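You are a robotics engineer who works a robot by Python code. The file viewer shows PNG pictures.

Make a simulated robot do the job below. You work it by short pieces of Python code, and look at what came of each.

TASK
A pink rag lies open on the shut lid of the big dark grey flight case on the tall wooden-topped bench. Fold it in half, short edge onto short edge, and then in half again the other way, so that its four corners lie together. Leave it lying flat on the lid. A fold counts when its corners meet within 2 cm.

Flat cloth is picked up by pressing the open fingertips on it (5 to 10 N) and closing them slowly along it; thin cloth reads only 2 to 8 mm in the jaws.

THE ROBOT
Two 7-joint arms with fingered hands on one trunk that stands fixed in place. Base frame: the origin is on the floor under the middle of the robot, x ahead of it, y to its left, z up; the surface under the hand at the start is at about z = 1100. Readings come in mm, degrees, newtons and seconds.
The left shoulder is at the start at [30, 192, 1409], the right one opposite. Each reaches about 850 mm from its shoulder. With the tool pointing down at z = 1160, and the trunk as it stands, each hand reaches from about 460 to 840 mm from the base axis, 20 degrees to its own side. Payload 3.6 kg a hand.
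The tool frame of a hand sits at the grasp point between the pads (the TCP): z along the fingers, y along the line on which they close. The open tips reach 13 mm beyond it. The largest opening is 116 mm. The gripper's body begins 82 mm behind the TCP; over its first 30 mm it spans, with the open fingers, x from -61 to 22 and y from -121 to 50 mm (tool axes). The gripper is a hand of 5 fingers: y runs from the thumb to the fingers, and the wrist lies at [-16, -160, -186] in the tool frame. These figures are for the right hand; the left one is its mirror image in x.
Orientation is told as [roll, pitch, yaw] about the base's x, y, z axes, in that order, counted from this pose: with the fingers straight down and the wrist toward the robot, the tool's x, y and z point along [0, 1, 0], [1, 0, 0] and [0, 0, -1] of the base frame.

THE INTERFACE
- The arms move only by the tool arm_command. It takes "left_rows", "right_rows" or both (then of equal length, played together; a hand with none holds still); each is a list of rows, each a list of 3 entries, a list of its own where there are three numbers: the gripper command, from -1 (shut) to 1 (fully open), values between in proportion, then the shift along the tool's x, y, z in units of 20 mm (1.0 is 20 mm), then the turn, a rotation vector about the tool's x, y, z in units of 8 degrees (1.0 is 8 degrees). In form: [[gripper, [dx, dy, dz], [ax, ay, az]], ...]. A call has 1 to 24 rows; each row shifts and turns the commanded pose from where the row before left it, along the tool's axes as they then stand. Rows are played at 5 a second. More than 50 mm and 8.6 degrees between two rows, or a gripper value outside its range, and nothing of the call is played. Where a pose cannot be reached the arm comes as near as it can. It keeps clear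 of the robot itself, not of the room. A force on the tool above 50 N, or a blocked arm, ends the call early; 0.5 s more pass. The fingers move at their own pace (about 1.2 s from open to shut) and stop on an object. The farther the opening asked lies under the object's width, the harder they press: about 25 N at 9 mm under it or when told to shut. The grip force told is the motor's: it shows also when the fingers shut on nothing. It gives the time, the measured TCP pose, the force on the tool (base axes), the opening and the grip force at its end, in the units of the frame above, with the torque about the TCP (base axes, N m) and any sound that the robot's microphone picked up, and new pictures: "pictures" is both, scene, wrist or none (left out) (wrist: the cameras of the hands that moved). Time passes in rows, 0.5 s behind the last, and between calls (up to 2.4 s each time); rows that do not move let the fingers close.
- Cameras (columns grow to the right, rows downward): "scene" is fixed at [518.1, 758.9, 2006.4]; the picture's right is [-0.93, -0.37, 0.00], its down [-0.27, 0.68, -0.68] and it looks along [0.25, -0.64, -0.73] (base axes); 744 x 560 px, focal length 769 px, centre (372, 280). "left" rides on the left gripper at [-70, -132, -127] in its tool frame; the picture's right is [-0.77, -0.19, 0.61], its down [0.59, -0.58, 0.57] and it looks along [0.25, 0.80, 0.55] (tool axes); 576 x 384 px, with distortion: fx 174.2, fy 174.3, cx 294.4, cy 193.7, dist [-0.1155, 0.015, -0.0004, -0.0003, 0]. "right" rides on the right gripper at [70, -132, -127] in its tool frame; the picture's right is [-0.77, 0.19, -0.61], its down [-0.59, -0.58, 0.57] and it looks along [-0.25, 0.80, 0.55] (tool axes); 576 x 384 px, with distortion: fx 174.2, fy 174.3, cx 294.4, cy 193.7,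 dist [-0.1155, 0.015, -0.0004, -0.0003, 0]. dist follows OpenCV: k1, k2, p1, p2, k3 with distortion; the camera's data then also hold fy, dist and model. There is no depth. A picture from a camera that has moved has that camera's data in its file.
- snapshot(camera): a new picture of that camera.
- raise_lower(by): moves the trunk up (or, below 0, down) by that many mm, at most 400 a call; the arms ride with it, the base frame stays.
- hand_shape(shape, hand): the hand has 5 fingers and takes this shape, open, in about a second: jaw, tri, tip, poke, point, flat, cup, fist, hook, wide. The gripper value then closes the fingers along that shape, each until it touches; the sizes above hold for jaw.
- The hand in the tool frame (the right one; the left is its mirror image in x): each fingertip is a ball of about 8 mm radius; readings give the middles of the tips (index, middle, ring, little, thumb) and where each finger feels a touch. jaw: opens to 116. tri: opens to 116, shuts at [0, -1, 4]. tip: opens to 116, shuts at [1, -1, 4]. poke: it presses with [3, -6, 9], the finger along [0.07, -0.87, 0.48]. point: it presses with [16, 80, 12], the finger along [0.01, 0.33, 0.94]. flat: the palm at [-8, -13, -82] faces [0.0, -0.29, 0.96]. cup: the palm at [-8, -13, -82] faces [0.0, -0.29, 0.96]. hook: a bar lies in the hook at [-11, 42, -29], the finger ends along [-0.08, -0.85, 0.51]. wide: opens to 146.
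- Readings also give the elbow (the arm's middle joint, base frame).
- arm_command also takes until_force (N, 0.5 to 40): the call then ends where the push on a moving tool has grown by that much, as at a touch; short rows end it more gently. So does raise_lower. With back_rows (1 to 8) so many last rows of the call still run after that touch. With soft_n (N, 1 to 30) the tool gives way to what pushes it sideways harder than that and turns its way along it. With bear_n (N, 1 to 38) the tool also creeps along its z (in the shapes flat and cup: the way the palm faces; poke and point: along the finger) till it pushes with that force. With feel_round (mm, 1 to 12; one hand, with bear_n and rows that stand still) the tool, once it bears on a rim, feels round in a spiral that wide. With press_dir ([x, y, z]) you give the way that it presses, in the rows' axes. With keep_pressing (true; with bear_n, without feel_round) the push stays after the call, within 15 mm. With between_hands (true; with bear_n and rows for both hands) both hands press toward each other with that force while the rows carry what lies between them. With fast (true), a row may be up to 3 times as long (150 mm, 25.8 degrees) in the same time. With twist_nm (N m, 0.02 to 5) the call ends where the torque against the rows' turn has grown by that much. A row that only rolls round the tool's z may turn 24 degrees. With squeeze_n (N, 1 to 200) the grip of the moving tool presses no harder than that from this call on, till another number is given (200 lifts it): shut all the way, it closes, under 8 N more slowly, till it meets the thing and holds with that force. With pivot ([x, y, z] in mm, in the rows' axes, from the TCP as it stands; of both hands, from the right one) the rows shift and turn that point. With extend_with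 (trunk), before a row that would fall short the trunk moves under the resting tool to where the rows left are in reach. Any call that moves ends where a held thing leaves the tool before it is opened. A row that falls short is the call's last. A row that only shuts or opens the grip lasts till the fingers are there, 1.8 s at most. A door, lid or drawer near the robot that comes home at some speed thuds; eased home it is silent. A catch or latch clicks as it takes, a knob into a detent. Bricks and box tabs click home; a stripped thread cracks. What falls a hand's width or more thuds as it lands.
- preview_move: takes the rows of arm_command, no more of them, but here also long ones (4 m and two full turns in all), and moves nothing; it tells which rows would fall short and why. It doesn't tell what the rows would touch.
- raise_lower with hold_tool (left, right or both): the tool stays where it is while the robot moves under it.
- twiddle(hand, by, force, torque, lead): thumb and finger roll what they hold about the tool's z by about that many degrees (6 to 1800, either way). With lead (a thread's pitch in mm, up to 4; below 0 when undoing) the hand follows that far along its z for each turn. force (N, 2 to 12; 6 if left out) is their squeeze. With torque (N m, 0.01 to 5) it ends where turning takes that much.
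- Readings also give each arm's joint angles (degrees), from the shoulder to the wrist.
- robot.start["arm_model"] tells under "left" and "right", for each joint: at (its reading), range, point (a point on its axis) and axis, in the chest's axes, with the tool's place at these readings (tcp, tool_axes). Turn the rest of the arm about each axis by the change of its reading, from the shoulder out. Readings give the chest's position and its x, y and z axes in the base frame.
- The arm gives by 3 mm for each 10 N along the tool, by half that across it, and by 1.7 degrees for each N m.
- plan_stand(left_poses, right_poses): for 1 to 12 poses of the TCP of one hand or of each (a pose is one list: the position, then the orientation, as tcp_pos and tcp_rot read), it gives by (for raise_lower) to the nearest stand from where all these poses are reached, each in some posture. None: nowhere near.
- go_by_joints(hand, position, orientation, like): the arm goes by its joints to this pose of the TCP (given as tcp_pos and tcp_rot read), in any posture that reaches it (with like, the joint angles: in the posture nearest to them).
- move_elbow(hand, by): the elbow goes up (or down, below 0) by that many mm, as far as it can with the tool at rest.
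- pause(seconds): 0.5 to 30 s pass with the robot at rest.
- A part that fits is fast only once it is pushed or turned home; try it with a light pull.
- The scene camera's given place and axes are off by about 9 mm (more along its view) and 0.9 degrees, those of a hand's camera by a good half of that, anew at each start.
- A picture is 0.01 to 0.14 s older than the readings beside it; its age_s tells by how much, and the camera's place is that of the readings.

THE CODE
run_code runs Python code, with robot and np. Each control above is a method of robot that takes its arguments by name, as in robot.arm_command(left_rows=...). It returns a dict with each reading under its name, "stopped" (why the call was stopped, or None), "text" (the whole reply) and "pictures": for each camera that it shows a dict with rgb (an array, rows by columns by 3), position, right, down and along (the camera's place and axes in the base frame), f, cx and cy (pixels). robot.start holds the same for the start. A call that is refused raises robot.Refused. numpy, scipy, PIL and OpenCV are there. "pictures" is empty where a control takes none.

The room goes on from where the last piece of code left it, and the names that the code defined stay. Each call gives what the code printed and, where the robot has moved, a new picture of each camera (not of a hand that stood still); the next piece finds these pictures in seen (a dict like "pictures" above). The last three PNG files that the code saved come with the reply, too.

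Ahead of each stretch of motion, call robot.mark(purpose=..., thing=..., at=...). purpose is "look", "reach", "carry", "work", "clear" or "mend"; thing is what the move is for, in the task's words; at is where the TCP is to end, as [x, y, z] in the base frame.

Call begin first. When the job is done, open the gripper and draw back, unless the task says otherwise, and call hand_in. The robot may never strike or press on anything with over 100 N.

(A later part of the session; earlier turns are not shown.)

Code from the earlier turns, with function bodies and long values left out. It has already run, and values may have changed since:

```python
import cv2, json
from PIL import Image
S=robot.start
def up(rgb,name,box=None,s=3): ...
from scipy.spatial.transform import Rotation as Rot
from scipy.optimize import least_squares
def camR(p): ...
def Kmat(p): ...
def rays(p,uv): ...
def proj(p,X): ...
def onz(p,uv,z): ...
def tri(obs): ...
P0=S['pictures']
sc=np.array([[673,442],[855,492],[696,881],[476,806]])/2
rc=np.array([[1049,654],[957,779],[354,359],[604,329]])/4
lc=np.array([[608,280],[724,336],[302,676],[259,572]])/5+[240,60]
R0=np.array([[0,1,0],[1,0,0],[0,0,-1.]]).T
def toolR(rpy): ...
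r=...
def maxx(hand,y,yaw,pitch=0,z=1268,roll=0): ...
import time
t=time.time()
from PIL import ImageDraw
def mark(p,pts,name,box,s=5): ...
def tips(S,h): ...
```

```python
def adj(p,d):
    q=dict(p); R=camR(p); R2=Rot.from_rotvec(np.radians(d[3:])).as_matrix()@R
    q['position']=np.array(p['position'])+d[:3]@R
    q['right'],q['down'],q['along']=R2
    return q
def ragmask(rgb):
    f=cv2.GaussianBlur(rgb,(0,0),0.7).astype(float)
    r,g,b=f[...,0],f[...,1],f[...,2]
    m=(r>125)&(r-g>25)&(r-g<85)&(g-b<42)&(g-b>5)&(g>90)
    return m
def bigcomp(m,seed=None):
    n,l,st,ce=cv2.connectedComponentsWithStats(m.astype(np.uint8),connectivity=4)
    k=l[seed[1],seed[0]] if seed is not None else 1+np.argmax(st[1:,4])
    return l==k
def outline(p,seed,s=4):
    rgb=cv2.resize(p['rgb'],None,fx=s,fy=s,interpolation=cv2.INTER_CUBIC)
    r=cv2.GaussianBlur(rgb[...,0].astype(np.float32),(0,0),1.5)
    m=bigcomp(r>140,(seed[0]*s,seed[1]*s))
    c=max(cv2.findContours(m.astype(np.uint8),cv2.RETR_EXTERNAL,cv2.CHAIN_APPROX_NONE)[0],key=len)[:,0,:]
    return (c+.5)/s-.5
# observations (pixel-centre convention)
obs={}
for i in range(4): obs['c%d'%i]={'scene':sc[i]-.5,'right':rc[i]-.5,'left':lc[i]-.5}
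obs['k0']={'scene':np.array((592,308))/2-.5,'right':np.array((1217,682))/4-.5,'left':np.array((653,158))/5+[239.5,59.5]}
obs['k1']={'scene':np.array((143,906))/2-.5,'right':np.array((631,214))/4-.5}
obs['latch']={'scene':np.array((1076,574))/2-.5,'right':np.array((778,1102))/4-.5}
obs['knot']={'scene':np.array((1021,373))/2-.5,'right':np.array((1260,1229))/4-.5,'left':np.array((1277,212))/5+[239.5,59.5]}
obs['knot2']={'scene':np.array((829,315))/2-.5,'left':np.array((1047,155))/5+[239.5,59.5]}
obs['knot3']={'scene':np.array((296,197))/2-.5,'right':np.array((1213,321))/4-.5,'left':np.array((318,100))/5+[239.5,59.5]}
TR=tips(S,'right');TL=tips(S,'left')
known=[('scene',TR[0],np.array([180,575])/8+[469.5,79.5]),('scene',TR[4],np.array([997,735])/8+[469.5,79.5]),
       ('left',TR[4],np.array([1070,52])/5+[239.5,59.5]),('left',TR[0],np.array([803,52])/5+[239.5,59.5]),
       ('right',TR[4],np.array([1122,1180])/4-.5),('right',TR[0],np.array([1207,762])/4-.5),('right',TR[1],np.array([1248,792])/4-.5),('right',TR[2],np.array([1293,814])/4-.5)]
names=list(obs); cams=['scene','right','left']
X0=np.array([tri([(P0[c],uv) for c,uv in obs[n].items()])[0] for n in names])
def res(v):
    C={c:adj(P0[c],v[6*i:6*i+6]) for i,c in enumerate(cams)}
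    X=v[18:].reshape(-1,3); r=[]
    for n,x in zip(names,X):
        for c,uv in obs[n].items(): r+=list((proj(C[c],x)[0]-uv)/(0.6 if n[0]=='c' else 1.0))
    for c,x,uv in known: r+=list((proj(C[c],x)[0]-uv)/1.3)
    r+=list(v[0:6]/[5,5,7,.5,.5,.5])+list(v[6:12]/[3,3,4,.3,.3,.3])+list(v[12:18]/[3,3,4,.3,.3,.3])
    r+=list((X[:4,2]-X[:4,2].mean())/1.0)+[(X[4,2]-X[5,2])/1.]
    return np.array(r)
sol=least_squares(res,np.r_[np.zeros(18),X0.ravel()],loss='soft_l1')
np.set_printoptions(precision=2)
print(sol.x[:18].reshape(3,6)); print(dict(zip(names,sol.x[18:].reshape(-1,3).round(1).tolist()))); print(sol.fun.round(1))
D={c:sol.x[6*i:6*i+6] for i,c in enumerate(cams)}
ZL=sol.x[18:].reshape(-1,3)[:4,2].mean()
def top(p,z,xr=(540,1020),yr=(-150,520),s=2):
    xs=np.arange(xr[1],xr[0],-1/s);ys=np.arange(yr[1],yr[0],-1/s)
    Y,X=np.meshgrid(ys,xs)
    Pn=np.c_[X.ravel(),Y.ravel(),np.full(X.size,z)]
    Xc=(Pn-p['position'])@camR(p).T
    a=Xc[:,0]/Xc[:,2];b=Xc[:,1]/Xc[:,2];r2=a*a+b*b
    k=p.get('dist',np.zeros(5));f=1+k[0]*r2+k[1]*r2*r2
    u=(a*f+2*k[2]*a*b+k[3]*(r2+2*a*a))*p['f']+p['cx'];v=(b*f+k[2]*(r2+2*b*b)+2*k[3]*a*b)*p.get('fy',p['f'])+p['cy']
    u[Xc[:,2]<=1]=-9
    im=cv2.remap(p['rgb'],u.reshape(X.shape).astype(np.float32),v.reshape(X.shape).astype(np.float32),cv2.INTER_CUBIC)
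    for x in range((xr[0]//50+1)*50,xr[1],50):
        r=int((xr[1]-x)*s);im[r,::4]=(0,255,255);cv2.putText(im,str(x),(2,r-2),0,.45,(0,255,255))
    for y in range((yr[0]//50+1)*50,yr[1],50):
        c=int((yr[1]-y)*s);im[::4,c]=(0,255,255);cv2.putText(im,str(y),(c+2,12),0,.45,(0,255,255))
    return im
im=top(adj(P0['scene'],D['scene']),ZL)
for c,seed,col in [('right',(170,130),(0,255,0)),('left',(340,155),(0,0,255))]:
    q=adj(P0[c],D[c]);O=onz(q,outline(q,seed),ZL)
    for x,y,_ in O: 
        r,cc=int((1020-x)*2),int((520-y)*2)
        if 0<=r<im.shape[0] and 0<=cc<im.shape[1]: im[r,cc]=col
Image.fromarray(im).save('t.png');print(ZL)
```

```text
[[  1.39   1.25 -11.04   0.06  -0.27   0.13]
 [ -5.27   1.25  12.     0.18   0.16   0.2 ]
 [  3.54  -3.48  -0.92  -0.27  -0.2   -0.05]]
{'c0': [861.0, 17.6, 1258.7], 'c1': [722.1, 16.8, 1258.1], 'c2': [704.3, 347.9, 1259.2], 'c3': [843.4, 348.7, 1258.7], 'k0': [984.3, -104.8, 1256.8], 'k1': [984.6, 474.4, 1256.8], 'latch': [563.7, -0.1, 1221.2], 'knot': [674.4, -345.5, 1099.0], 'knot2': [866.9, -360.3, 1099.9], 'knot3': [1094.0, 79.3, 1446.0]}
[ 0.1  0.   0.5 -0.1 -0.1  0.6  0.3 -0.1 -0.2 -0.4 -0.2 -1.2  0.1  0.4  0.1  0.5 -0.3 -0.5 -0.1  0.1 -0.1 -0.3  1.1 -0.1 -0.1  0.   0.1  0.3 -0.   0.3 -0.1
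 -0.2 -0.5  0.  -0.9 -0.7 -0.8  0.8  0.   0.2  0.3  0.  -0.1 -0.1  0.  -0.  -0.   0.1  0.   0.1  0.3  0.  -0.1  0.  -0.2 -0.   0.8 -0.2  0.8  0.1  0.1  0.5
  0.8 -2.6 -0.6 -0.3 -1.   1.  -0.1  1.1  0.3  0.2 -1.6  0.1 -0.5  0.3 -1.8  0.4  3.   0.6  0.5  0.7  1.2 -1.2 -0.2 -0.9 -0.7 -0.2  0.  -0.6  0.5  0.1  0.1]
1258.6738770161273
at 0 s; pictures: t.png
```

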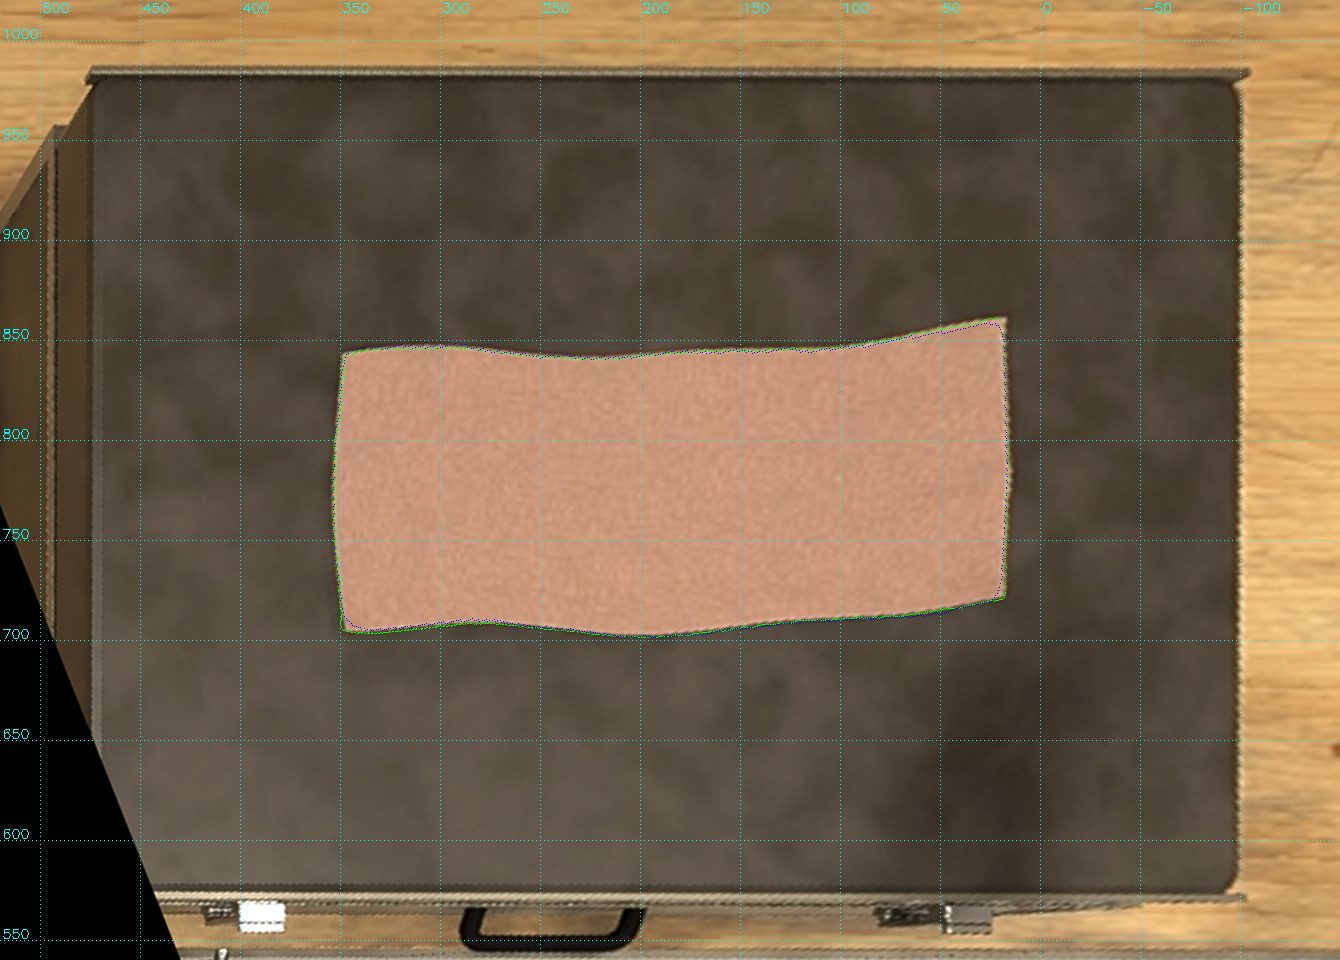

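```python
def ori(yaw=0,pitch=0,tilt=0,hand='right'):
    """yaw about base z; tilt about the closing axis (+ lowers the index side); pitch + = fingers point forward"""
    sg=1 if hand=='right' else -1
    return Rot.from_euler('z',yaw,degrees=True).as_matrix()@Rot.from_euler('y',-pitch,degrees=True).as_matrix()@Rot.from_euler('x',-sg*tilt,degrees=True).as_matrix()@R0
def rpy(R): return Rot.from_matrix(R@R0.T).as_euler('xyz',degrees=True)
st=S
def pose(h): return np.array(st[h+'_tcp_pos'],float),toolR(st[h+'_tcp_rot'])
def torows(p,R,way):
    rows=[]
    for g,p2,R2 in way:
        p2=np.array(p2,float)
        rows.append([float(g),(R.T@(p2-p)/20).tolist(),(np.degrees(Rot.from_matrix(R.T@R2).as_rotvec())/8).tolist()])
        p,R=p2,R2
    return rows
def prev(h,way):
    return robot.preview_move(**{h+'_rows':torows(*pose(h),way)})['text']
print(ori(90,0,30),ori(-90,0,30,'left'))
for h,sg in [('right',1),('left',-1)]:
  for yaw in [90,80]:
    for tilt in [20,30,40]:
        R=ori(sg*yaw,0,tilt,h)
        print(h,yaw,tilt,prev(h,[(0,[660,240,1300],R),(0,[660,240,1266],R),(0,[660,80,1350],R),(0,[660,-70,1275],R)]))
```

```text
[[-0.87  0.    0.5 ]
 [ 0.    1.   -0.  ]
 [-0.5   0.   -0.87]] [[ 0.87  0.    0.5 ]
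 [ 0.   -1.    0.  ]
 [ 0.5   0.   -0.87]]
right 90 20 right hand would fall short: row 1, 2, 3, 4 (row 1: joint 7 at its end (1 is at the shoulder); short by 121.0 mm and 35.0 degrees; another posture of the arm reaches the last pose; with extend_with the robot looks for a place from which the rows are in reach)
right fingertips at the last pose, as now bent (base frame): [[653.0, -4.0, 1268.0], [671.0, -4.0, 1275.0], [686.0, -4.0, 1286.0], [694.0, -4.0, 1310.0], [661.0, -137.0, 1272.0]]
right 90 30 every row is in reach
right fingertips at the last pose, as now bent (base frame): [[654.0, -4.0, 1267.0], [671.0, -4.0, 1277.0], [684.0, -4.0, 1290.0], [688.0, -4.0, 1315.0], [662.0, -137.0, 1272.0]]
right 90 40 every row is in reach
right fingertips at the last pose, as now bent (base frame): [[656.0, -4.0, 1266.0], [671.0, -4.0, 1279.0], [681.0, -4.0, 1294.0], [681.0, -4.0, 1320.0], [663.0, -137.0, 1273.0]]
right 80 20 right hand would fall short: row 1, 2, 3, 4 (row 1: joint 7 at its end (1 is at the shoulder); short by 99.0 mm and 26.0 degrees; another posture of the arm reaches the last pose; with extend_with the robot looks for a place from which the rows are in reach)
right fingertips at the last pose, as now bent (base frame): [[665.0, -4.0, 1268.0], [682.0, -7.0, 1275.0], [697.0, -9.0, 1286.0], [705.0, -11.0, 1310.0], [650.0, -136.0, 1272.0]]
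right 80 30 right hand would fall short: row 1, 2, 3, 4 (row 1: joint 7 at its end (1 is at the shoulder); short by 75.0 mm and 20.0 degrees; another posture of the arm reaches the last pose; with extend_with the robot looks for a place from which the rows are in reach)
right fingertips at the last pose, as now bent (base frame): [[666.0, -4.0, 1267.0], [682.0, -7.0, 1277.0], [695.0, -9.0, 1290.0], [699.0, -10.0, 1316.0], [650.0, -136.0, 1272.0]]
right 80 40 every row is in reach
right fingertips at the last pose, as now bent (base frame): [[667.0, -4.0, 1266.0], [682.0, -7.0, 1279.0], [692.0, -8.0, 1294.0], [692.0, -8.0, 1320.0], [651.0, -136.0, 1273.0]]
left 90 20 left hand would fall short: row 1, 2 (row 1: the arm is stretched; short by 4.0 mm and 1.0 degrees; another posture of the arm reaches the last pose; with extend_with the robot looks for a place from which the rows are in reach)
left fingertips at the last pose, as now bent (base frame): [[652.0, -135.0, 1268.0], [670.0, -135.0, 1274.0], [685.0, -135.0, 1285.0], [694.0, -135.0, 1310.0], [660.0, -2.0, 1272.0]]
left 90 30 every row is in reach
left fingertips at the last pose, as now bent (base frame): [[654.0, -135.0, 1267.0], [670.0, -135.0, 1276.0], [683.0, -135.0, 1290.0], [687.0, -135.0, 1315.0], [661.0, -2.0, 1272.0]]
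left 90 40 every row is in reach
left fingertips at the last pose, as now bent (base frame): [[656.0, -135.0, 1266.0], [670.0, -135.0, 1278.0], [681.0, -135.0, 1294.0], [680.0, -135.0, 1319.0], [662.0, -2.0, 1273.0]]
left 80 20 every row is in reach
left fingertips at the last pose, as now bent (base frame): [[664.0, -136.0, 1268.0], [682.0, -132.0, 1274.0], [697.0, -130.0, 1285.0], [705.0, -128.0, 1310.0], [649.0, -3.0, 1272.0]]
left 80 30 every row is in reach
left fingertips at the last pose, as now bent (base frame): [[665.0, -135.0, 1267.0], [682.0, -132.0, 1276.0], [694.0, -130.0, 1290.0], [698.0, -129.0, 1315.0], [649.0, -3.0, 1272.0]]
left 80 40 every row is in reach
left fingertips at the last pose, as now bent (base frame): [[667.0, -135.0, 1266.0], [681.0, -133.0, 1278.0], [692.0, -131.0, 1294.0], [691.0, -131.0, 1319.0], [650.0, -3.0, 1273.0]]
at 0 s; pictures: scene
```

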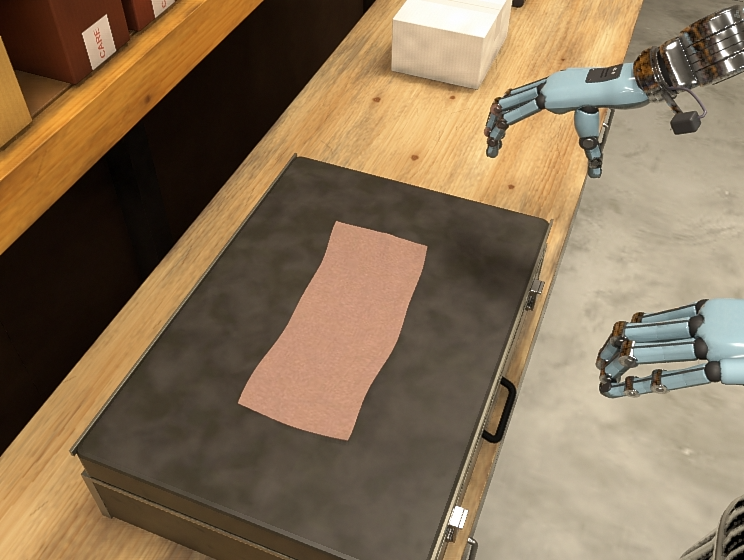

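```python
AM=S['arm_model']
def fk(h,q,chest=None):
    m=AM[h]; R=np.eye(3); t=np.zeros(3); pts=[]
    for i in range(7):
        a=np.array(m['axis'][i]);a/=np.linalg.norm(a);p=np.array(m['point'][i])
        pts.append(R@p+t)
        Ri=Rot.from_rotvec(a*np.radians(q[i]-m['at'][i])).as_matrix()
        t=R@(p-Ri@p)+t; R=R@Ri
    C=np.array(S['chest axes']).T; c=np.array(S['chest position'])
    return c+C@(R@np.array(m['tcp'])+t), C@R@np.array(m['tool_axes']).T, c+np.array(pts)@C.T
def ik(h,p,R,q0,w=0.02):
    lo,hi=np.array(AM[h]['range']).T
    q0=np.clip(q0,lo+.1,hi-.1)
    def f(q):
        a,b,_=fk(h,q)
        return np.r_[a-p,np.degrees(Rot.from_matrix(b@R.T).as_rotvec())*3,w*(q-q0)]
    s=least_squares(f,q0,bounds=(lo,hi))
    return s.x,np.linalg.norm(s.fun[:6])
np.set_printoptions(precision=1)
for h in ['left','right']:
    print(fk(h,S[h+'_joint angles'])[0],S[h+'_tcp_pos'])
    print(fk(h,S[h+'_joint angles'])[2])
def run(h,way):
    q=np.array(st[h+'_joint angles']);p,R=pose(h)
    for p2,R2 in way:
        rv=Rot.from_matrix(R.T@R2).as_rotvec()
        for s in np.linspace(0,1,7)[1:]:
            q,e=ik(h,p+(np.array(p2)-p)*s,R@Rot.from_rotvec(rv*s).as_matrix(),q)
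        p,R=np.array(p2,float),R2
        print(h,p,q,round(e,1),'elbow',fk(h,q)[2][3])
run('right',[([690,55,1270],ori(0,-8)),([565,-35,1270],ori(0,-8)),([660,240,1266],ori(90,0,35)),([660,-70,1275],ori(90,20,35)),([725,-50,1268],ori(15)),([600,-50,1275],ori(15,25))])
run('left',[([690,305,1270],ori(0,-8)),([575,220,1270],ori(0,-8)),([660,240,1266],ori(-90,0,30,'left')),([660,-70,1275],ori(-90,0,30,'left')),([725,60,1268],ori(-15)),([600,60,1275],ori(-15,25))])
```

```text
[ 390.   298.3 1454. ] [391.8, 297.6, 1453.5]
[[  21.4  124.7 1407.5]
 [  28.9  192.3 1409. ]
 [  33.7  284.3 1425.3]
 [  64.6  494.3 1484.5]
 [ 126.   451.  1545.3]
 [ 229.7  314.6 1640.2]
 [ 270.6  314.7 1603.5]]
[ 594.6  -54.1 1400.2] [595.8, -53.8, 1400.0]
[[  21.4 -124.5 1407.6]
 [  41.6 -186.2 1427.9]
 [ 119.9 -233.6 1447.4]
 [ 315.3 -319.6 1501.8]
 [ 371.2 -247.5 1533.9]
 [ 434.9  -70.1 1586.9]
 [ 475.8  -70.2 1550. ]]
right [ 690.   55. 1270.] [  92.6   19.3  -66.8   52.  -123.3   71.5 -125.8] 0.0 elbow [ 353.6 -164.3 1445.2]
right [ 565.  -35. 1270.] [  83.6   46.7  -64.5  103.6 -124.1   84.8 -106.4] 0.0 elbow [ 325.6 -318.  1442.5]
right [ 660.  240. 1266.] [ 114.1    0.4 -147.    35.8 -131.2  -32.8 -116.1] 0.1 elbow [ 318.8  -54.8 1494.5]
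right [ 660.  -70. 1275.] [ 101.9   49.8 -131.4   65.6 -128.8  -50.5 -153.5] 0.0 elbow [ 314.4 -317.4 1508.7]
right [ 725.  -50. 1268.] [ 109.2   37.4 -118.5   63.9  -80.9   26.3 -139.2] 0.0 elbow [ 330.7 -238.9 1537.8]
right [ 600.  -50. 1275.] [  53.    50.2  -46.5  117.6 -164.    62.4 -117.9] 4.6 elbow [ 267.1 -379.4 1316.9]
left [ 690.  305. 1270.] [-66.  147.   51.   78.4  99.2 -21.3  36.4] 54.4 elbow [ 210.   383.2 1552.4]
left [ 575.  220. 1270.] [-64.  146.5  61.6  96.   83.8 -41.6  57.5] 0.0 elbow [ 206.2  379.9 1562.7]
left [ 660.  240. 1266.] [ -66.   147.    53.3   78.   164.   -30.9 -106.9] 78.7 elbow [ 210.1  382.4 1553.3]
left [ 660.  -70. 1275.] [-66.  147.   66.7 106.1 164.   -3.6 -97.4] 171.6 elbow [ 210.2  378.5 1558.8]
left [ 725.   60. 1268.] [-66.  147.   55.4  96.5 164.    6.9 -34.7] 153.3 elbow [ 210.2  381.8 1554.1]
left [ 600.   60. 1275.] [-66.  147.   53.8 113.8 164.   30.4 -40. ] 58.5 elbow [ 210.1  382.3 1553.5]
at 0 s; pictures: none, as the robot has not moved
```

```python
for tilt in [25,30,35,40]:
  way=[(0,[650,0,1350],ori(5,-5)),(0,[705,45,1270],ori(10,-10)),(0,[585,-45,1270],ori(10,-10)),(0,[600,0,1310],ori(30,-5,15)),(0,[640,150,1310],ori(70,0,tilt)),(0,[666,248,1290],ori(90,0,tilt)),(0,[666,248,1266],ori(90,0,tilt)),
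     (0,[666,200,1330],ori(90,0,tilt)),(0,[666,80,1350],ori(90,10,tilt)),(0,[666,-60,1280],ori(90,20,tilt)),(0,[666,-100,1270],ori(90,10,tilt)),(0,[680,-100,1320],ori(60,0,15)),(0,[725,-45,1300],ori(15)),(0,[725,-45,1268],ori(15)),(0,[660,-45,1320],ori(15,10)),(0,[600,-45,1275],ori(15,20))]
  print(tilt,prev('right',way).split('\n')[0])
way=[(0,[560,300,1380],ori(0,-5)),(0,[695,310,1300],ori(0,-10)),(0,[695,310,1270],ori(0,-10)),(0,[590,220,1270],ori(0,-10)),(0,[520,330,1370],ori(0,0)),(0,[725,70,1300],ori(-15)),(0,[725,70,1268],ori(-15)),(0,[660,70,1320],ori(-15,10)),(0,[600,70,1275],ori(-15,20))]
print(prev('left',way))
```

```text
25 right hand would fall short: row 5, 6, 7, 8, 9, 10, 11, 12, 13 (row 5: joint 7 at its end (1 is at the shoulder); short by 42.0 mm and 11.0 degrees; another posture of the arm reaches the last pose; with extend_with the robot looks for a place from which the rows are in reach)
30 right hand would fall short: row 5, 6, 7, 8, 9, 10, 11, 12, 13 (row 5: joint 7 at its end (1 is at the shoulder); short by 25.0 mm and 7.0 degrees; another posture of the arm reaches the last pose; with extend_with the robot looks for a place from which the rows are in reach)
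35 right hand would fall short: row 13, 14, 15 (row 13: joint 3, 5 at its end (1 is at the shoulder); short by 30.0 mm and 20.0 degrees; another posture of the arm reaches the last pose; with extend_with the robot looks for a place from which the rows are in reach)
40 right hand would fall short: row 13, 14, 15 (row 13: joint 3, 5 at its end (1 is at the shoulder); short by 30.0 mm and 20.0 degrees; another posture of the arm reaches the last pose; with extend_with the robot looks for a place from which the rows are in reach)
every row is in reach
left fingertips at the last pose, as now bent (base frame): [[658.0, 45.0, 1294.0], [663.0, 64.0, 1294.0], [666.0, 82.0, 1298.0], [664.0, 99.0, 1317.0], [540.0, 87.0, 1249.0]]
at 0 s; pictures: scene
```

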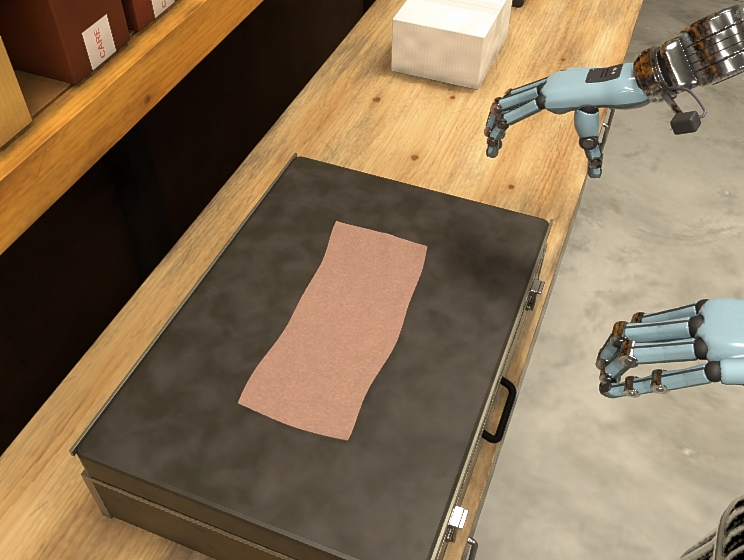

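```python
L='left'
for tilt in [20,25,30,35]:
  way=[(0,[560,300,1380],ori(0,-5)),(0,[695,310,1300],ori(0,-10)),(0,[695,310,1270],ori(0,-10)),(0,[590,220,1270],ori(0,-10)),(0,[600,230,1300],ori(-30,-5,10,L)),(0,[640,245,1305],ori(-70,0,tilt,L)),(0,[666,235,1290],ori(-90,0,tilt,L)),(0,[666,235,1266],ori(-90,0,tilt,L)),
     (0,[666,200,1330],ori(-90,0,tilt,L)),(0,[666,80,1350],ori(-90,-10,tilt,L)),(0,[666,-60,1280],ori(-90,-20,tilt,L)),(0,[666,-100,1270],ori(-90,-10,tilt,L)),(0,[660,-40,1320],ori(-60,0,15,L)),(0,[725,70,1300],ori(-15)),(0,[725,70,1268],ori(-15)),(0,[660,70,1320],ori(-15,10)),(0,[600,70,1275],ori(-15,20))]
  print(tilt,prev('left',way).split('\n')[0])
way=[(0,[650,0,1350],ori(5,-5)),(0,[705,45,1270],ori(10,-10)),(0,[585,-45,1270],ori(10,-10)),(0,[560,-200,1380],ori(10,0)),(0,[725,-45,1300],ori(15)),(0,[725,-45,1268],ori(15)),(0,[660,-45,1320],ori(15,10)),(0,[600,-45,1275],ori(15,20))]
print(prev('right',way))
```

```text
20 left hand would fall short: row 7, 8, 9 (row 7: the arm is stretched; short by 4.0 mm and 2.0 degrees; another posture of the arm reaches the last pose; with extend_with the robot looks for a place from which the rows are in reach)
25 every row is in reach
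30 every row is in reach
35 every row is in reach
every row is in reach
right fingertips at the last pose, as now bent (base frame): [[659.0, -20.0, 1294.0], [664.0, -38.0, 1294.0], [667.0, -56.0, 1299.0], [664.0, -73.0, 1317.0], [540.0, -61.0, 1249.0]]
at 0 s; pictures: scene
```

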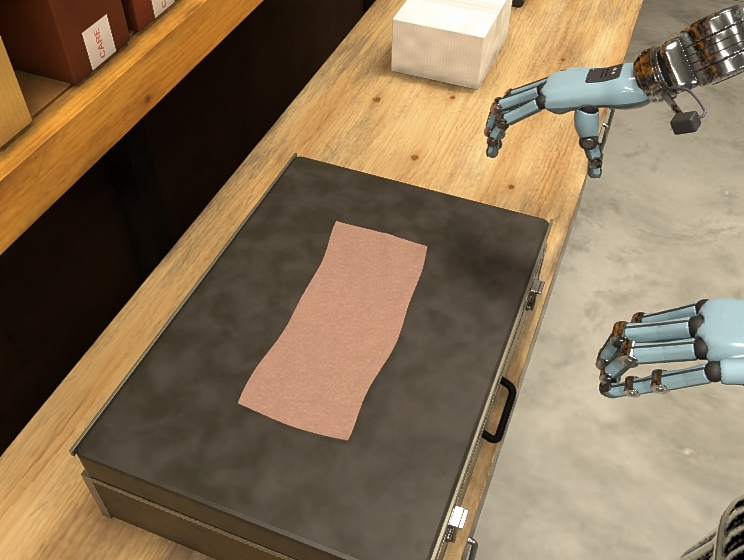

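```python
from scipy.interpolate import PchipInterpolator, CubicSpline
from scipy.spatial.transform import Slerp
def gval(w): return float(np.clip(w/58.-1,-1,1))
G={'left':1.0,'right':1.0}
def path(h,way,n,ease=True,start=None):
    """way: list of (grip,pos,R); smooth curve from the present pose, n rows"""
    p,R=start if start is not None else pose(h)
    Ps=np.array([p]+[np.array(w[1],float) for w in way]);Rs=[R]+[w[2] for w in way];gs=[G[h]]+[w[0] for w in way]
    d=[max(np.linalg.norm(Ps[i+1]-Ps[i])/45,np.degrees(Rot.from_matrix(Rs[i].T@Rs[i+1]).magnitude())/8,1e-3) for i in range(len(way))]
    t=np.r_[0,np.cumsum(d)];t/=t[-1]
    u=np.linspace(0,1,n+1)[1:]
    if ease: u=0.5*u+0.5*(3*u*u-2*u**3)
    u=np.clip(u,0,1)
    pp=PchipInterpolator(t,Ps)(u);RR=Slerp(t,Rot.from_matrix(Rs))(u).as_matrix();gg=np.interp(u,t,gs)
    return [(gg[i],pp[i],RR[i]) for i in range(n)]
def show(r):
    for k in ['stopped','time_s']+[h+'_'+x for h in ['left','right'] for x in ['tcp_pos','tcp_rot','wrist_force','gripper_width','grasp_force']]:
        if k in r: print(k,r[k],end='; ')
    print()
def upd(r):
    global st
    st={**st,**r}; return r
def go(left=None,right=None,verbose=True,**kw):
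    a={}
    for h,w in [('left',left),('right',right)]:
        if w is not None: a[h+'_rows']=torows(*pose(h),w)
    r=upd(robot.arm_command(**a,**kw))
    for h,w in [('left',left),('right',right)]:
        if w is not None: G[h]=w[-1][0]
    if verbose: print(r['text'])
    else: show(r)
    return r
robot.mark(purpose='reach',thing='pink rag',at=[698,310,1272])
r=upd(robot.hand_shape(shape='tip',hand='left'));print(r['text'])
```

```text
time_s: 0.9
left_tcp_pos: [391.7, 297.6, 1453.6]
left_tcp_rot: [0.0, 0.0, 0.1]
left_wrist_force: [-0.4, -0.6, -0.1]
left_moment: [-0.04, 0.0, -0.02]
left_gripper_width: 106.4
left_grasp_force: 0.1
left_shape: tip
left_fingertips: [[0.1, 66.3, 3.5], [8.9, -19.2, -39.0], [28.1, -26.4, -46.6], [38.0, -27.8, -52.1], [0.2, -67.6, 4.6]]
left_joint angles: [22.0, 99.7, 25.6, 125.0, 92.8, -86.0, 44.4]
left_elbow: [66.8, 493.7, 1481.8]
right_tcp_pos: [595.8, -53.9, 1400.0]
right_tcp_rot: [-0.1, 0.1, -0.1]
right_wrist_force: [-0.4, -0.4, -0.4]
right_moment: [0.02, -0.01, -0.01]
right_gripper_width: 115.9
right_grasp_force: 0.1
right_shape: jaw
right_fingertips: [[9.4, 66.5, 4.1], [-9.9, 66.0, 5.8], [-27.9, 65.3, -0.1], [-44.3, 66.4, -19.7], [0.4, -66.6, 3.8]]
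right_joint angles: [93.8, 50.4, -59.3, 97.5, -119.6, 86.6, -114.9]
right_elbow: [314.1, -320.3, 1503.1]
trunk travel left (down, up): [-600.0, 162.0]
chest position: [1.7, 0.4, 1407.6]
chest axes: [[1.0, 0.0, -0.0078], [0.0, 1.0, -0.0002], [0.0078, 0.0002, 1.0]]
at 1 s; pictures: scene, left
```

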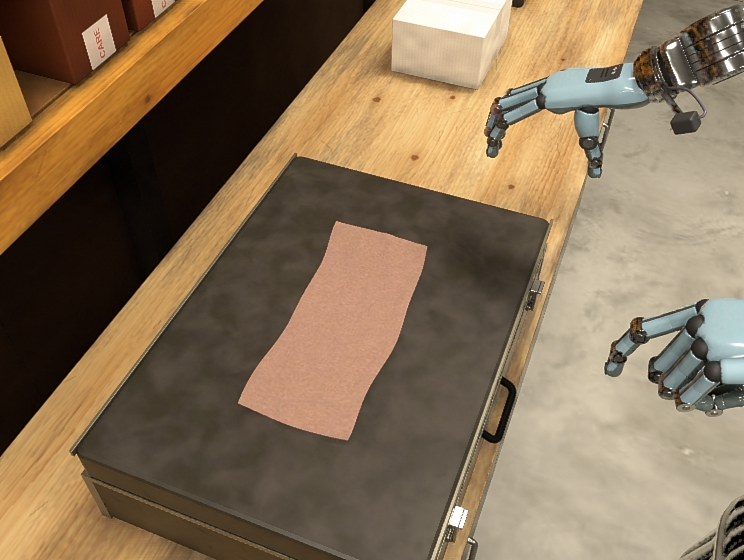

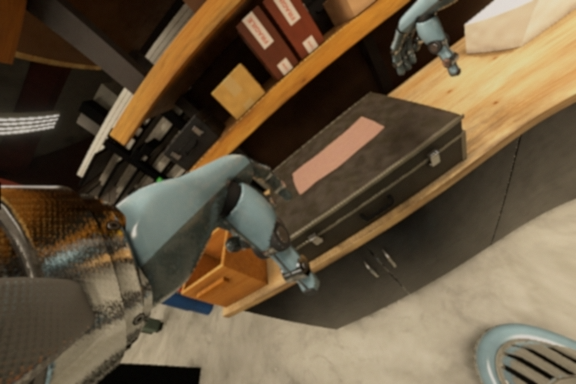

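```python
wl=path('left',[(0.4,[590,306,1365],ori(0,-6)),(0,[697,312,1288],ori(0,-10))],12)
wr=path('right',[(0.4,[668,14,1342],ori(6,-6)),(0,[708,52,1288],ori(10,-10))],12)
a=robot.preview_move(left_rows=torows(*pose('left'),wl),right_rows=torows(*pose('right'),wr))['text'];print(a)
if 'short' not in a:
    robot.mark(purpose='reach',thing='pink rag',at=[697,312,1288])
    r=go(wl,wr)
```

```text
left hand would fall short: row 9, 10, 11, 12 (row 9: joint 1, 2 at its end (1 is at the shoulder); short by 12.0 mm and 1.0 degrees; another posture of the arm reaches the last pose; with extend_with the robot looks for a place from which the rows are in reach)
left fingertips at the last pose, as now bent (base frame): [[760.0, 312.0, 1273.0], [683.0, 321.0, 1331.0], [678.0, 338.0, 1338.0], [677.0, 349.0, 1347.0], [630.0, 312.0, 1296.0]]
right fingertips at the last pose, as now bent (base frame): [[769.0, 73.0, 1273.0], [772.0, 54.0, 1273.0], [776.0, 36.0, 1278.0], [783.0, 21.0, 1297.0], [642.0, 41.0, 1297.0]]
at 1 s; pictures: scene, left
```

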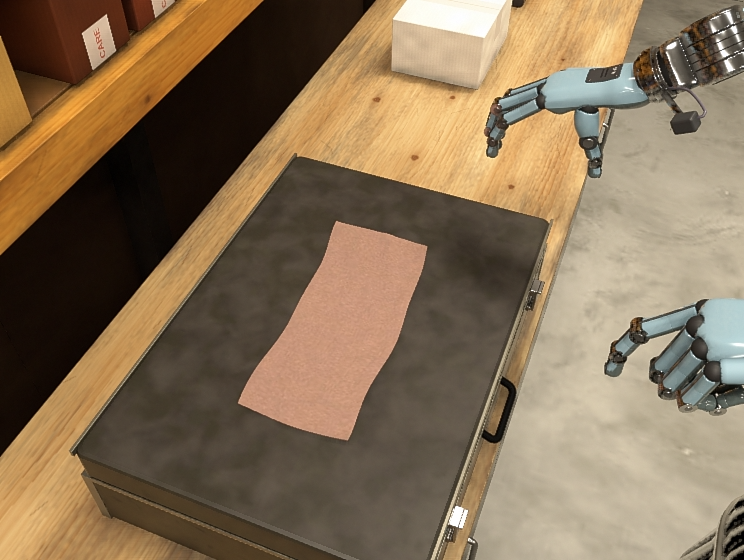

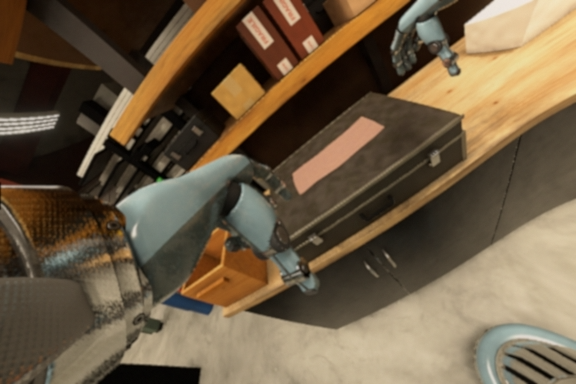

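```python
rest=[(0,[697,312,1275],ori(0,-10)),(0,[590,222,1275],ori(0,-10)),(0,[600,230,1300],ori(-30,-5,10,L)),(0,[640,245,1305],ori(-70,0,28,L)),(0,[666,238,1266],ori(-90,0,28,L)),
     (0,[666,80,1350],ori(-90,-10,28,L)),(0,[666,-60,1280],ori(-90,-20,28,L)),(0,[660,-40,1320],ori(-60,0,15,L)),(0,[725,70,1268],ori(-15)),(0,[600,70,1275],ori(-15,20))]
for mid,Rm in [([560,300,1380],ori(0,-5)),([520,300,1350],ori(0,0)),([480,300,1360],ori(0,4)),([500,270,1350],ori(0,4)),([540,300,1340],ori(0,5)),([480,300,1380],ori(0,8))]:
    wl=path('left',[(0.4,mid,Rm),(0,[697,312,1288],ori(0,-10))],12)
    print(mid,prev('left',wl+rest).split('\n')[0])
```

```text
[560, 300, 1380] left hand would fall short: row 9, 10, 11, 12, 13, 14, 16, 17, 18, 19, 20, 21, 22 (row 9: joint 1, 2 at its end (1 is at the shoulder); short by 12.0 mm and 1.0 degrees; another posture of the arm reaches the last pose; with extend_with the robot looks for a place from which the rows are in reach)
[520, 300, 1350] left hand would fall short: row 10, 11, 12, 13, 14, 16, 17, 18, 19, 20, 21, 22 (row 10: joint 1, 2 at its end (1 is at the shoulder); short by 26.0 mm and 1.0 degrees; another posture of the arm reaches the last pose; with extend_with the robot looks for a place from which the rows are in reach)
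[480, 300, 1360] every row is in reach
[500, 270, 1350] left hand would fall short: row 10, 11, 12, 13, 14, 16, 17, 18, 19, 20, 21, 22 (row 10: joint 1, 2 at its end (1 is at the shoulder); short by 26.0 mm and 2.0 degrees; another posture of the arm reaches the last pose; with extend_with the robot looks for a place from which the rows are in reach)
[540, 300, 1340] every row is in reach
[480, 300, 1380] every row is in reach
at 1 s; pictures: scene
```

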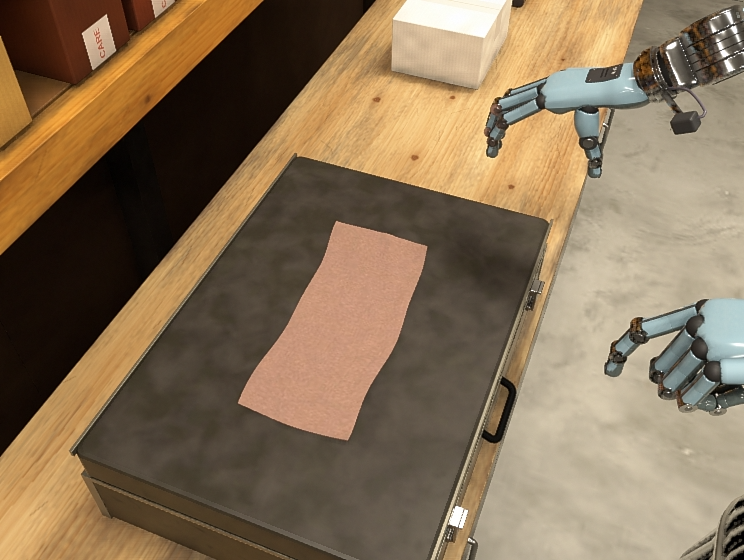

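```python
wl=path('left',[(0.7,[480,304,1368],ori(0,7)),(0,[697,312,1289],ori(0,-10))],13)
wr=path('right',[(0.4,[668,14,1342],ori(6,-6)),(0,[708,52,1289],ori(10,-10))],13)
a=prev('left',wl+rest)+prev('right',wr);print(a)
if 'short' not in a:
    robot.mark(purpose='reach',thing='pink rag',at=[697,312,1289])
    r=go(wl,wr)
```

```text
every row is in reach
left fingertips at the last pose, as now bent (base frame): [[660.0, 54.0, 1294.0], [570.0, 87.0, 1306.0], [567.0, 106.0, 1310.0], [564.0, 118.0, 1317.0], [540.0, 86.0, 1249.0]]every row is in reach
right fingertips at the last pose, as now bent (base frame): [[769.0, 73.0, 1274.0], [772.0, 54.0, 1274.0], [776.0, 36.0, 1279.0], [783.0, 21.0, 1298.0], [642.0, 41.0, 1298.0]]
time_s: 4.3
left_tcp_pos: [695.6, 312.8, 1288.6]
left_tcp_rot: [0.0, 9.9, 0.2]
left_wrist_force: [-0.4, -0.8, 0.2]
left_moment: [0.02, -0.04, 0.0]
left_gripper_width: 59.5
left_grasp_force: 0.2
left_shape: tip
left_fingertips: [[0.2, 35.5, 4.9], [8.8, -20.3, -41.3], [25.4, -26.2, -50.6], [36.9, -28.7, -59.3], [-1.0, -39.5, 4.5]]
left_joint angles: [70.8, 52.5, -35.6, 58.4, 60.2, -74.1, 13.4]
left_elbow: [298.1, 366.3, 1406.4]
right_tcp_pos: [707.2, 52.7, 1288.7]
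right_tcp_rot: [0.0, 10.1, 10.3]
right_wrist_force: [-0.5, -0.4, 0.7]
right_moment: [0.0, 0.06, 0.02]
right_gripper_width: 58.1
right_grasp_force: 0.1
right_shape: jaw
right_fingertips: [[7.8, 36.7, 5.2], [-9.5, 37.1, 3.7], [-26.5, 38.0, -0.8], [-43.7, 40.8, -16.6], [0.2, -37.4, 5.3]]
right_joint angles: [95.1, 17.6, -64.1, 40.1, -113.9, 66.6, -146.4]
right_elbow: [353.0, -152.2, 1458.9]
left joints allow a turn about the tool's z of: [20.0, -60.0]
right joints allow a turn about the tool's z of: [20.0, -10.0]
trunk travel left (down, up): [-600.0, 162.0]
chest position: [1.4, 0.5, 1407.6]
chest axes: [[1.0, 0.0, -0.0076], [0.0, 1.0, -0.0003], [0.0076, 0.0003, 1.0]]
at 4 s; pictures: scene, right, left
```

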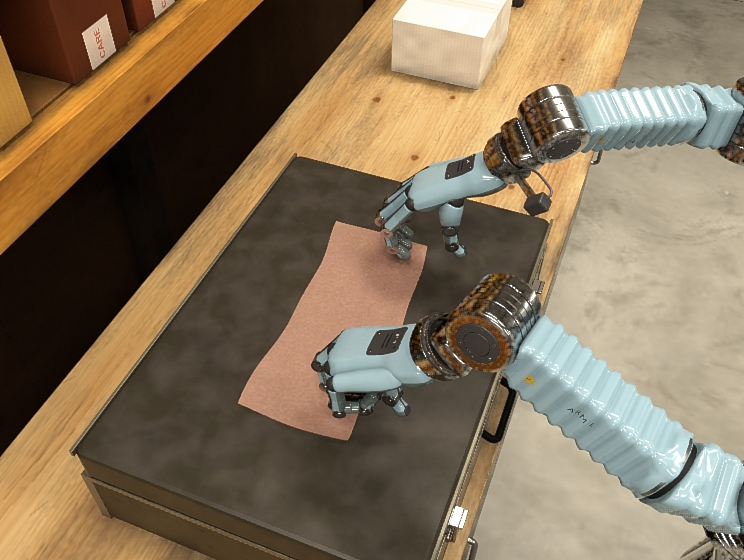

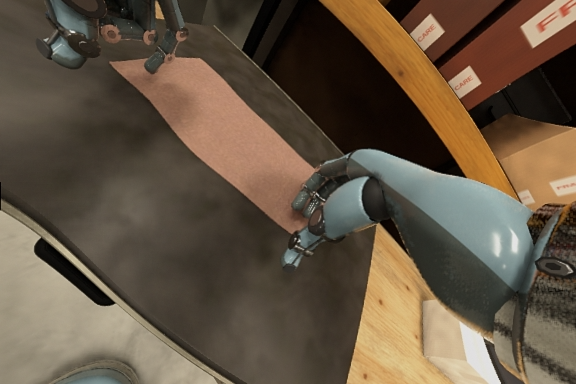

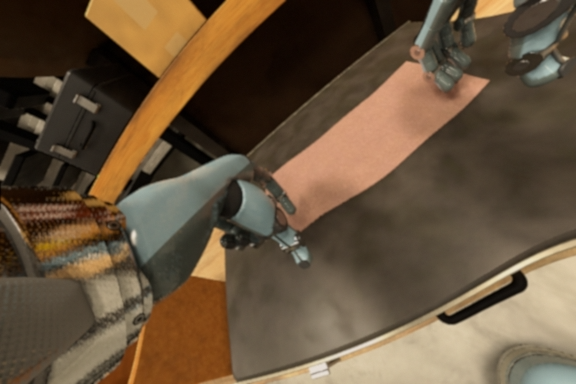

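```python
P1=dict(seen);S1=dict(st)
def cam(P,c): return adj(P[c],D[c])
q=cam(P0,'scene');O0=onz(q,outline(q,(335,330)),ZL)
for c,box in [('right',(80,0,360,280)),('left',(240,20,520,300)),('scene',(220,170,500,450))]:
    q=cam(P1,c)
    pts=np.r_[proj(q,O0[::40]),proj(q,tips(st,'left')[[0,4]]),proj(q,tips(st,'right')[[0,1,4]])]
    mark(q,pts,c+'.png',box,4)
```

```text
at 4 s; pictures: right.png, left.png, scene.png
```

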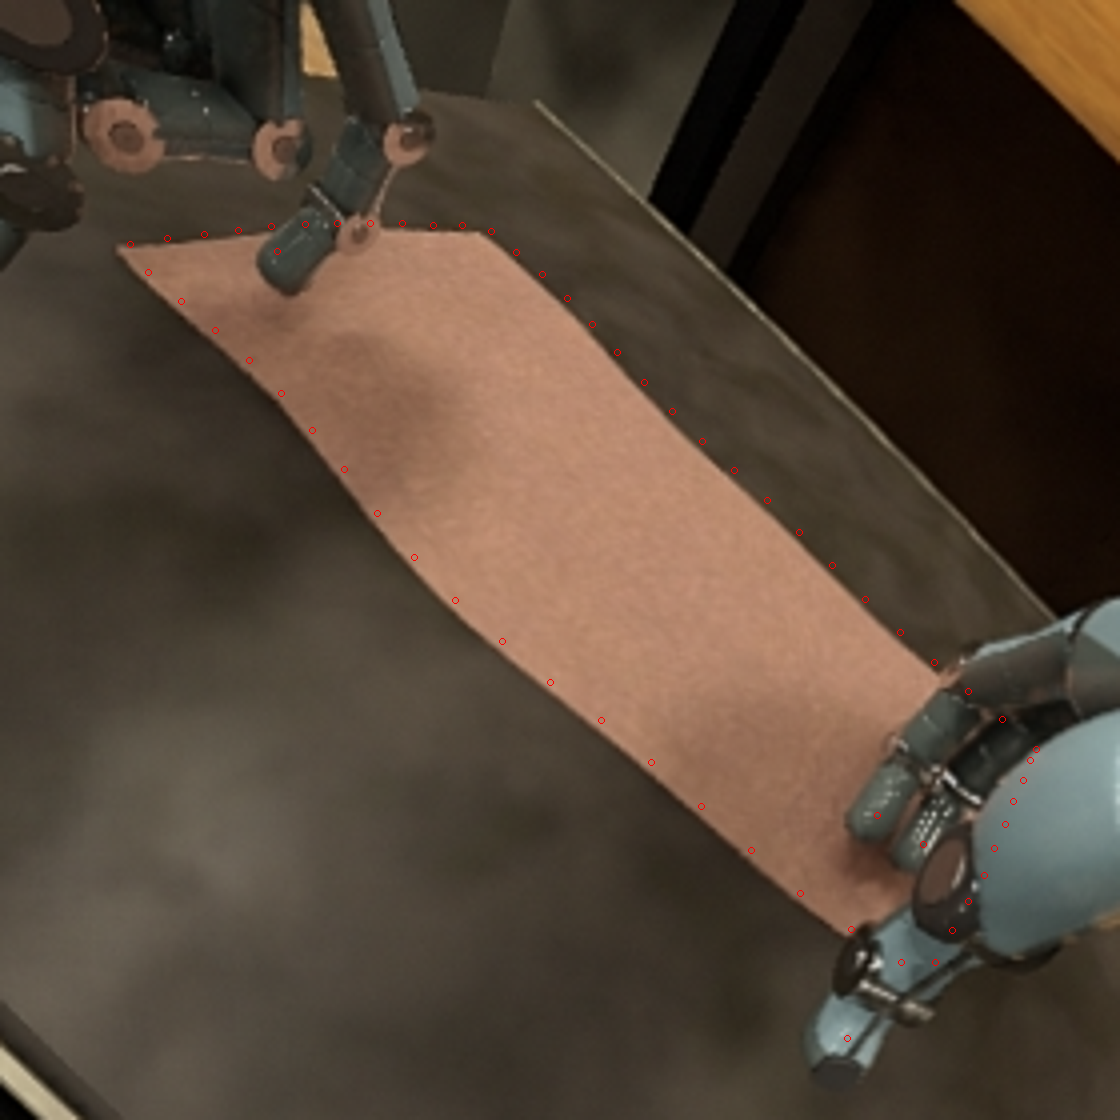

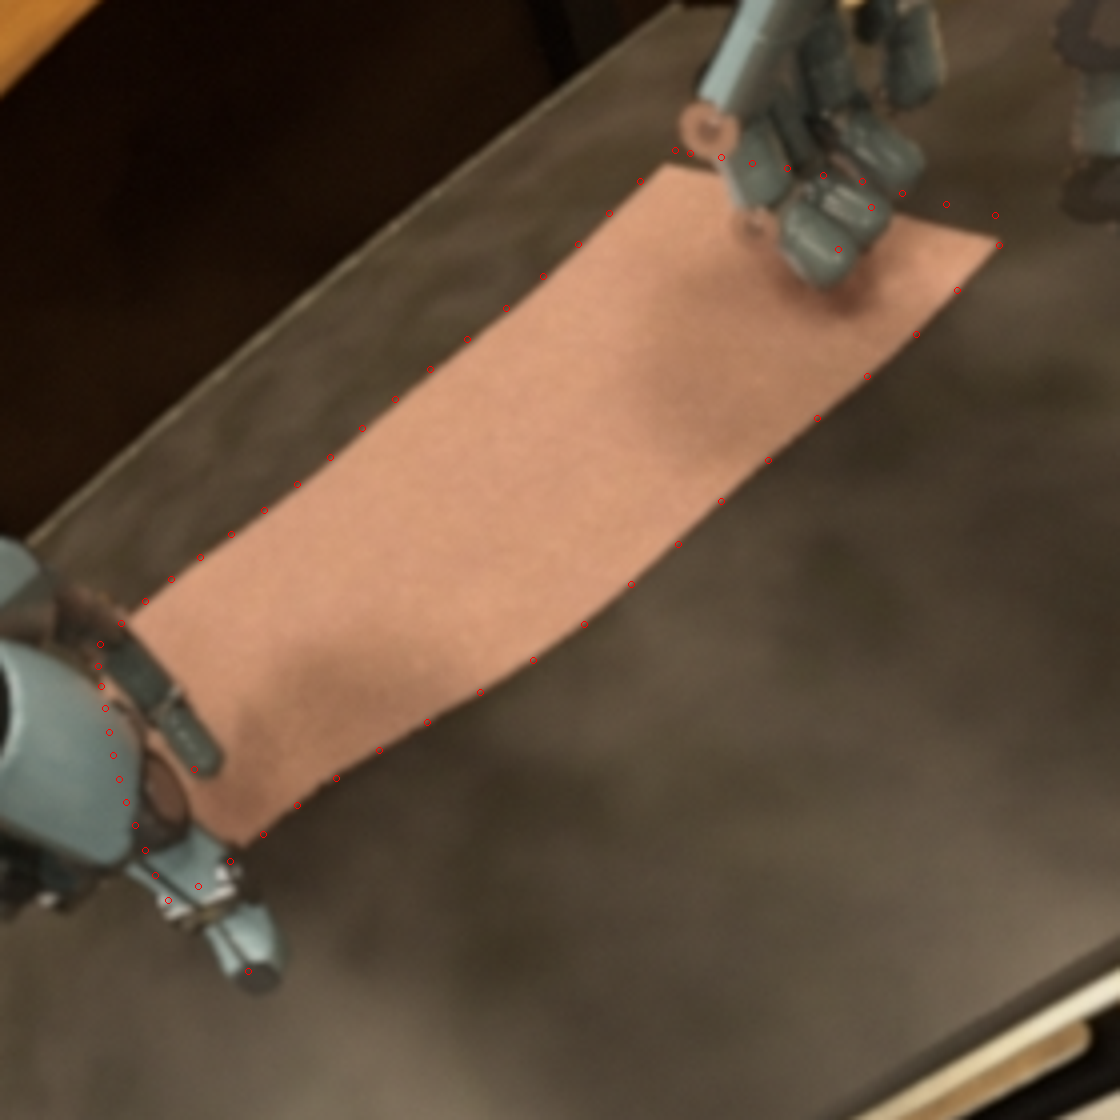

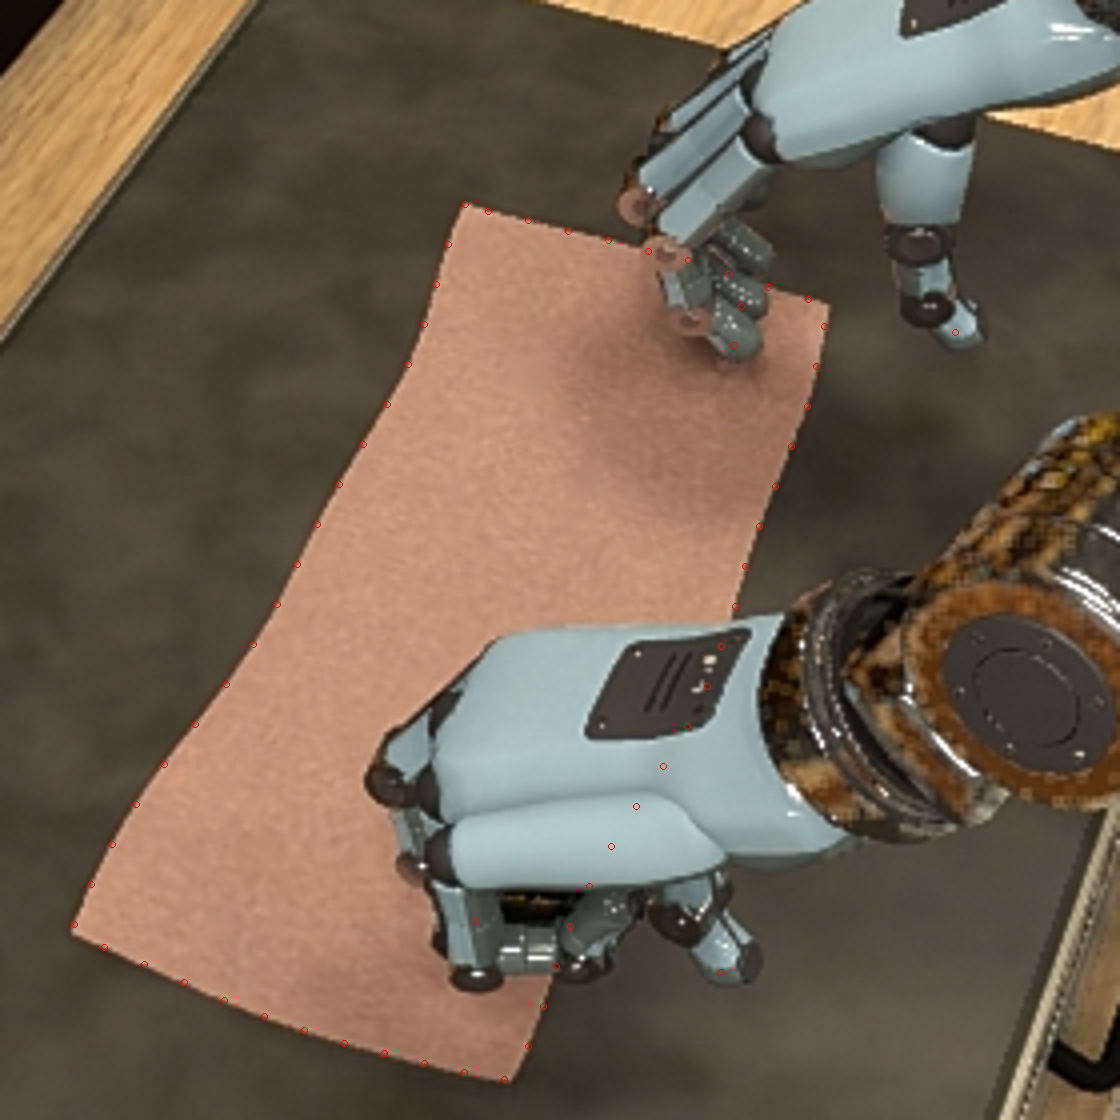

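```python
def shift(h,d,dyaw=0,g=None):
    p,R=pose(h); return (G[h] if g is None else g,p+np.array(d,float),Rot.from_euler('z',dyaw,degrees=True).as_matrix()@R)
robot.mark(purpose='reach',thing='pink rag',at=[695,312,1277])
r=go([shift('left',[0,0,-3]),shift('left',[0,0,-6]),shift('left',[0,0,-6]),shift('left',[0,0,-6])],
     [shift('right',[0,0,-3]),shift('right',[0,0,-6]),shift('right',[0,0,-6]),shift('right',[0,0,-6])],bear_n=4)
print(tips(st,'left'),tips(st,'right'))
```

```text
time_s: 5.6
left_tcp_pos: [695.5, 312.4, 1276.6]
left_tcp_rot: [-0.1, 10.0, 0.2]
left_wrist_force: [-0.6, 0.5, -0.2]
left_mean force: [0.09, -0.11, 0.0]
left_moment: [0.04, -0.01, 0.01]
left_gripper_width: 59.5
left_grasp_force: 0.0
left_shape: tip
left_fingertips: [[-0.5, 37.3, 4.7], [8.8, -20.3, -41.3], [25.4, -26.2, -50.6], [36.9, -28.7, -59.3], [-0.4, -39.6, 5.7]]
left_joint angles: [69.2, 52.4, -35.5, 59.4, 60.0, -73.3, 13.8]
left_elbow: [296.8, 369.7, 1397.9]
right_tcp_pos: [706.0, 53.7, 1275.5]
right_tcp_rot: [0.0, 10.1, 10.3]
right_wrist_force: [-0.7, 0.0, -0.7]
right_mean force: [-0.18, -0.18, -0.01]
right_moment: [-0.01, 0.0, 0.01]
right_gripper_width: 58.1
right_grasp_force: 0.1
right_shape: jaw
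right_fingertips: [[7.8, 36.7, 5.2], [-9.5, 37.1, 3.7], [-26.5, 38.0, -0.8], [-43.7, 40.8, -16.6], [0.0, -38.1, 5.3]]
right_joint angles: [93.8, 18.0, -64.8, 41.8, -114.7, 65.8, -144.9]
right_elbow: [352.1, -156.0, 1451.6]
left joints allow a turn about the tool's z of: [30.0, -60.0]
right joints allow a turn about the tool's z of: [20.0, -10.0]
trunk travel left (down, up): [-600.0, 162.0]
chest position: [2.0, 0.5, 1407.6]
chest axes: [[1.0, 0.0, -0.008], [0.0, 1.0, -0.0003], [0.008, 0.0003, 1.0]]
[[ 731.4  312.  1265.5]
 [ 682.6  321.2 1320.8]
 [ 678.4  337.8 1330.9]
 [ 677.4  349.3 1339.9]
 [ 655.5  311.9 1277.9]] [[ 739.3   67.7 1263.9]
 [ 743.    50.8 1265.4]
 [ 747.7   34.3 1269.6]
 [ 756.2   18.4 1284.7]
 [ 668.2   46.8 1277. ]]
at 6 s; pictures: scene, right, left
```

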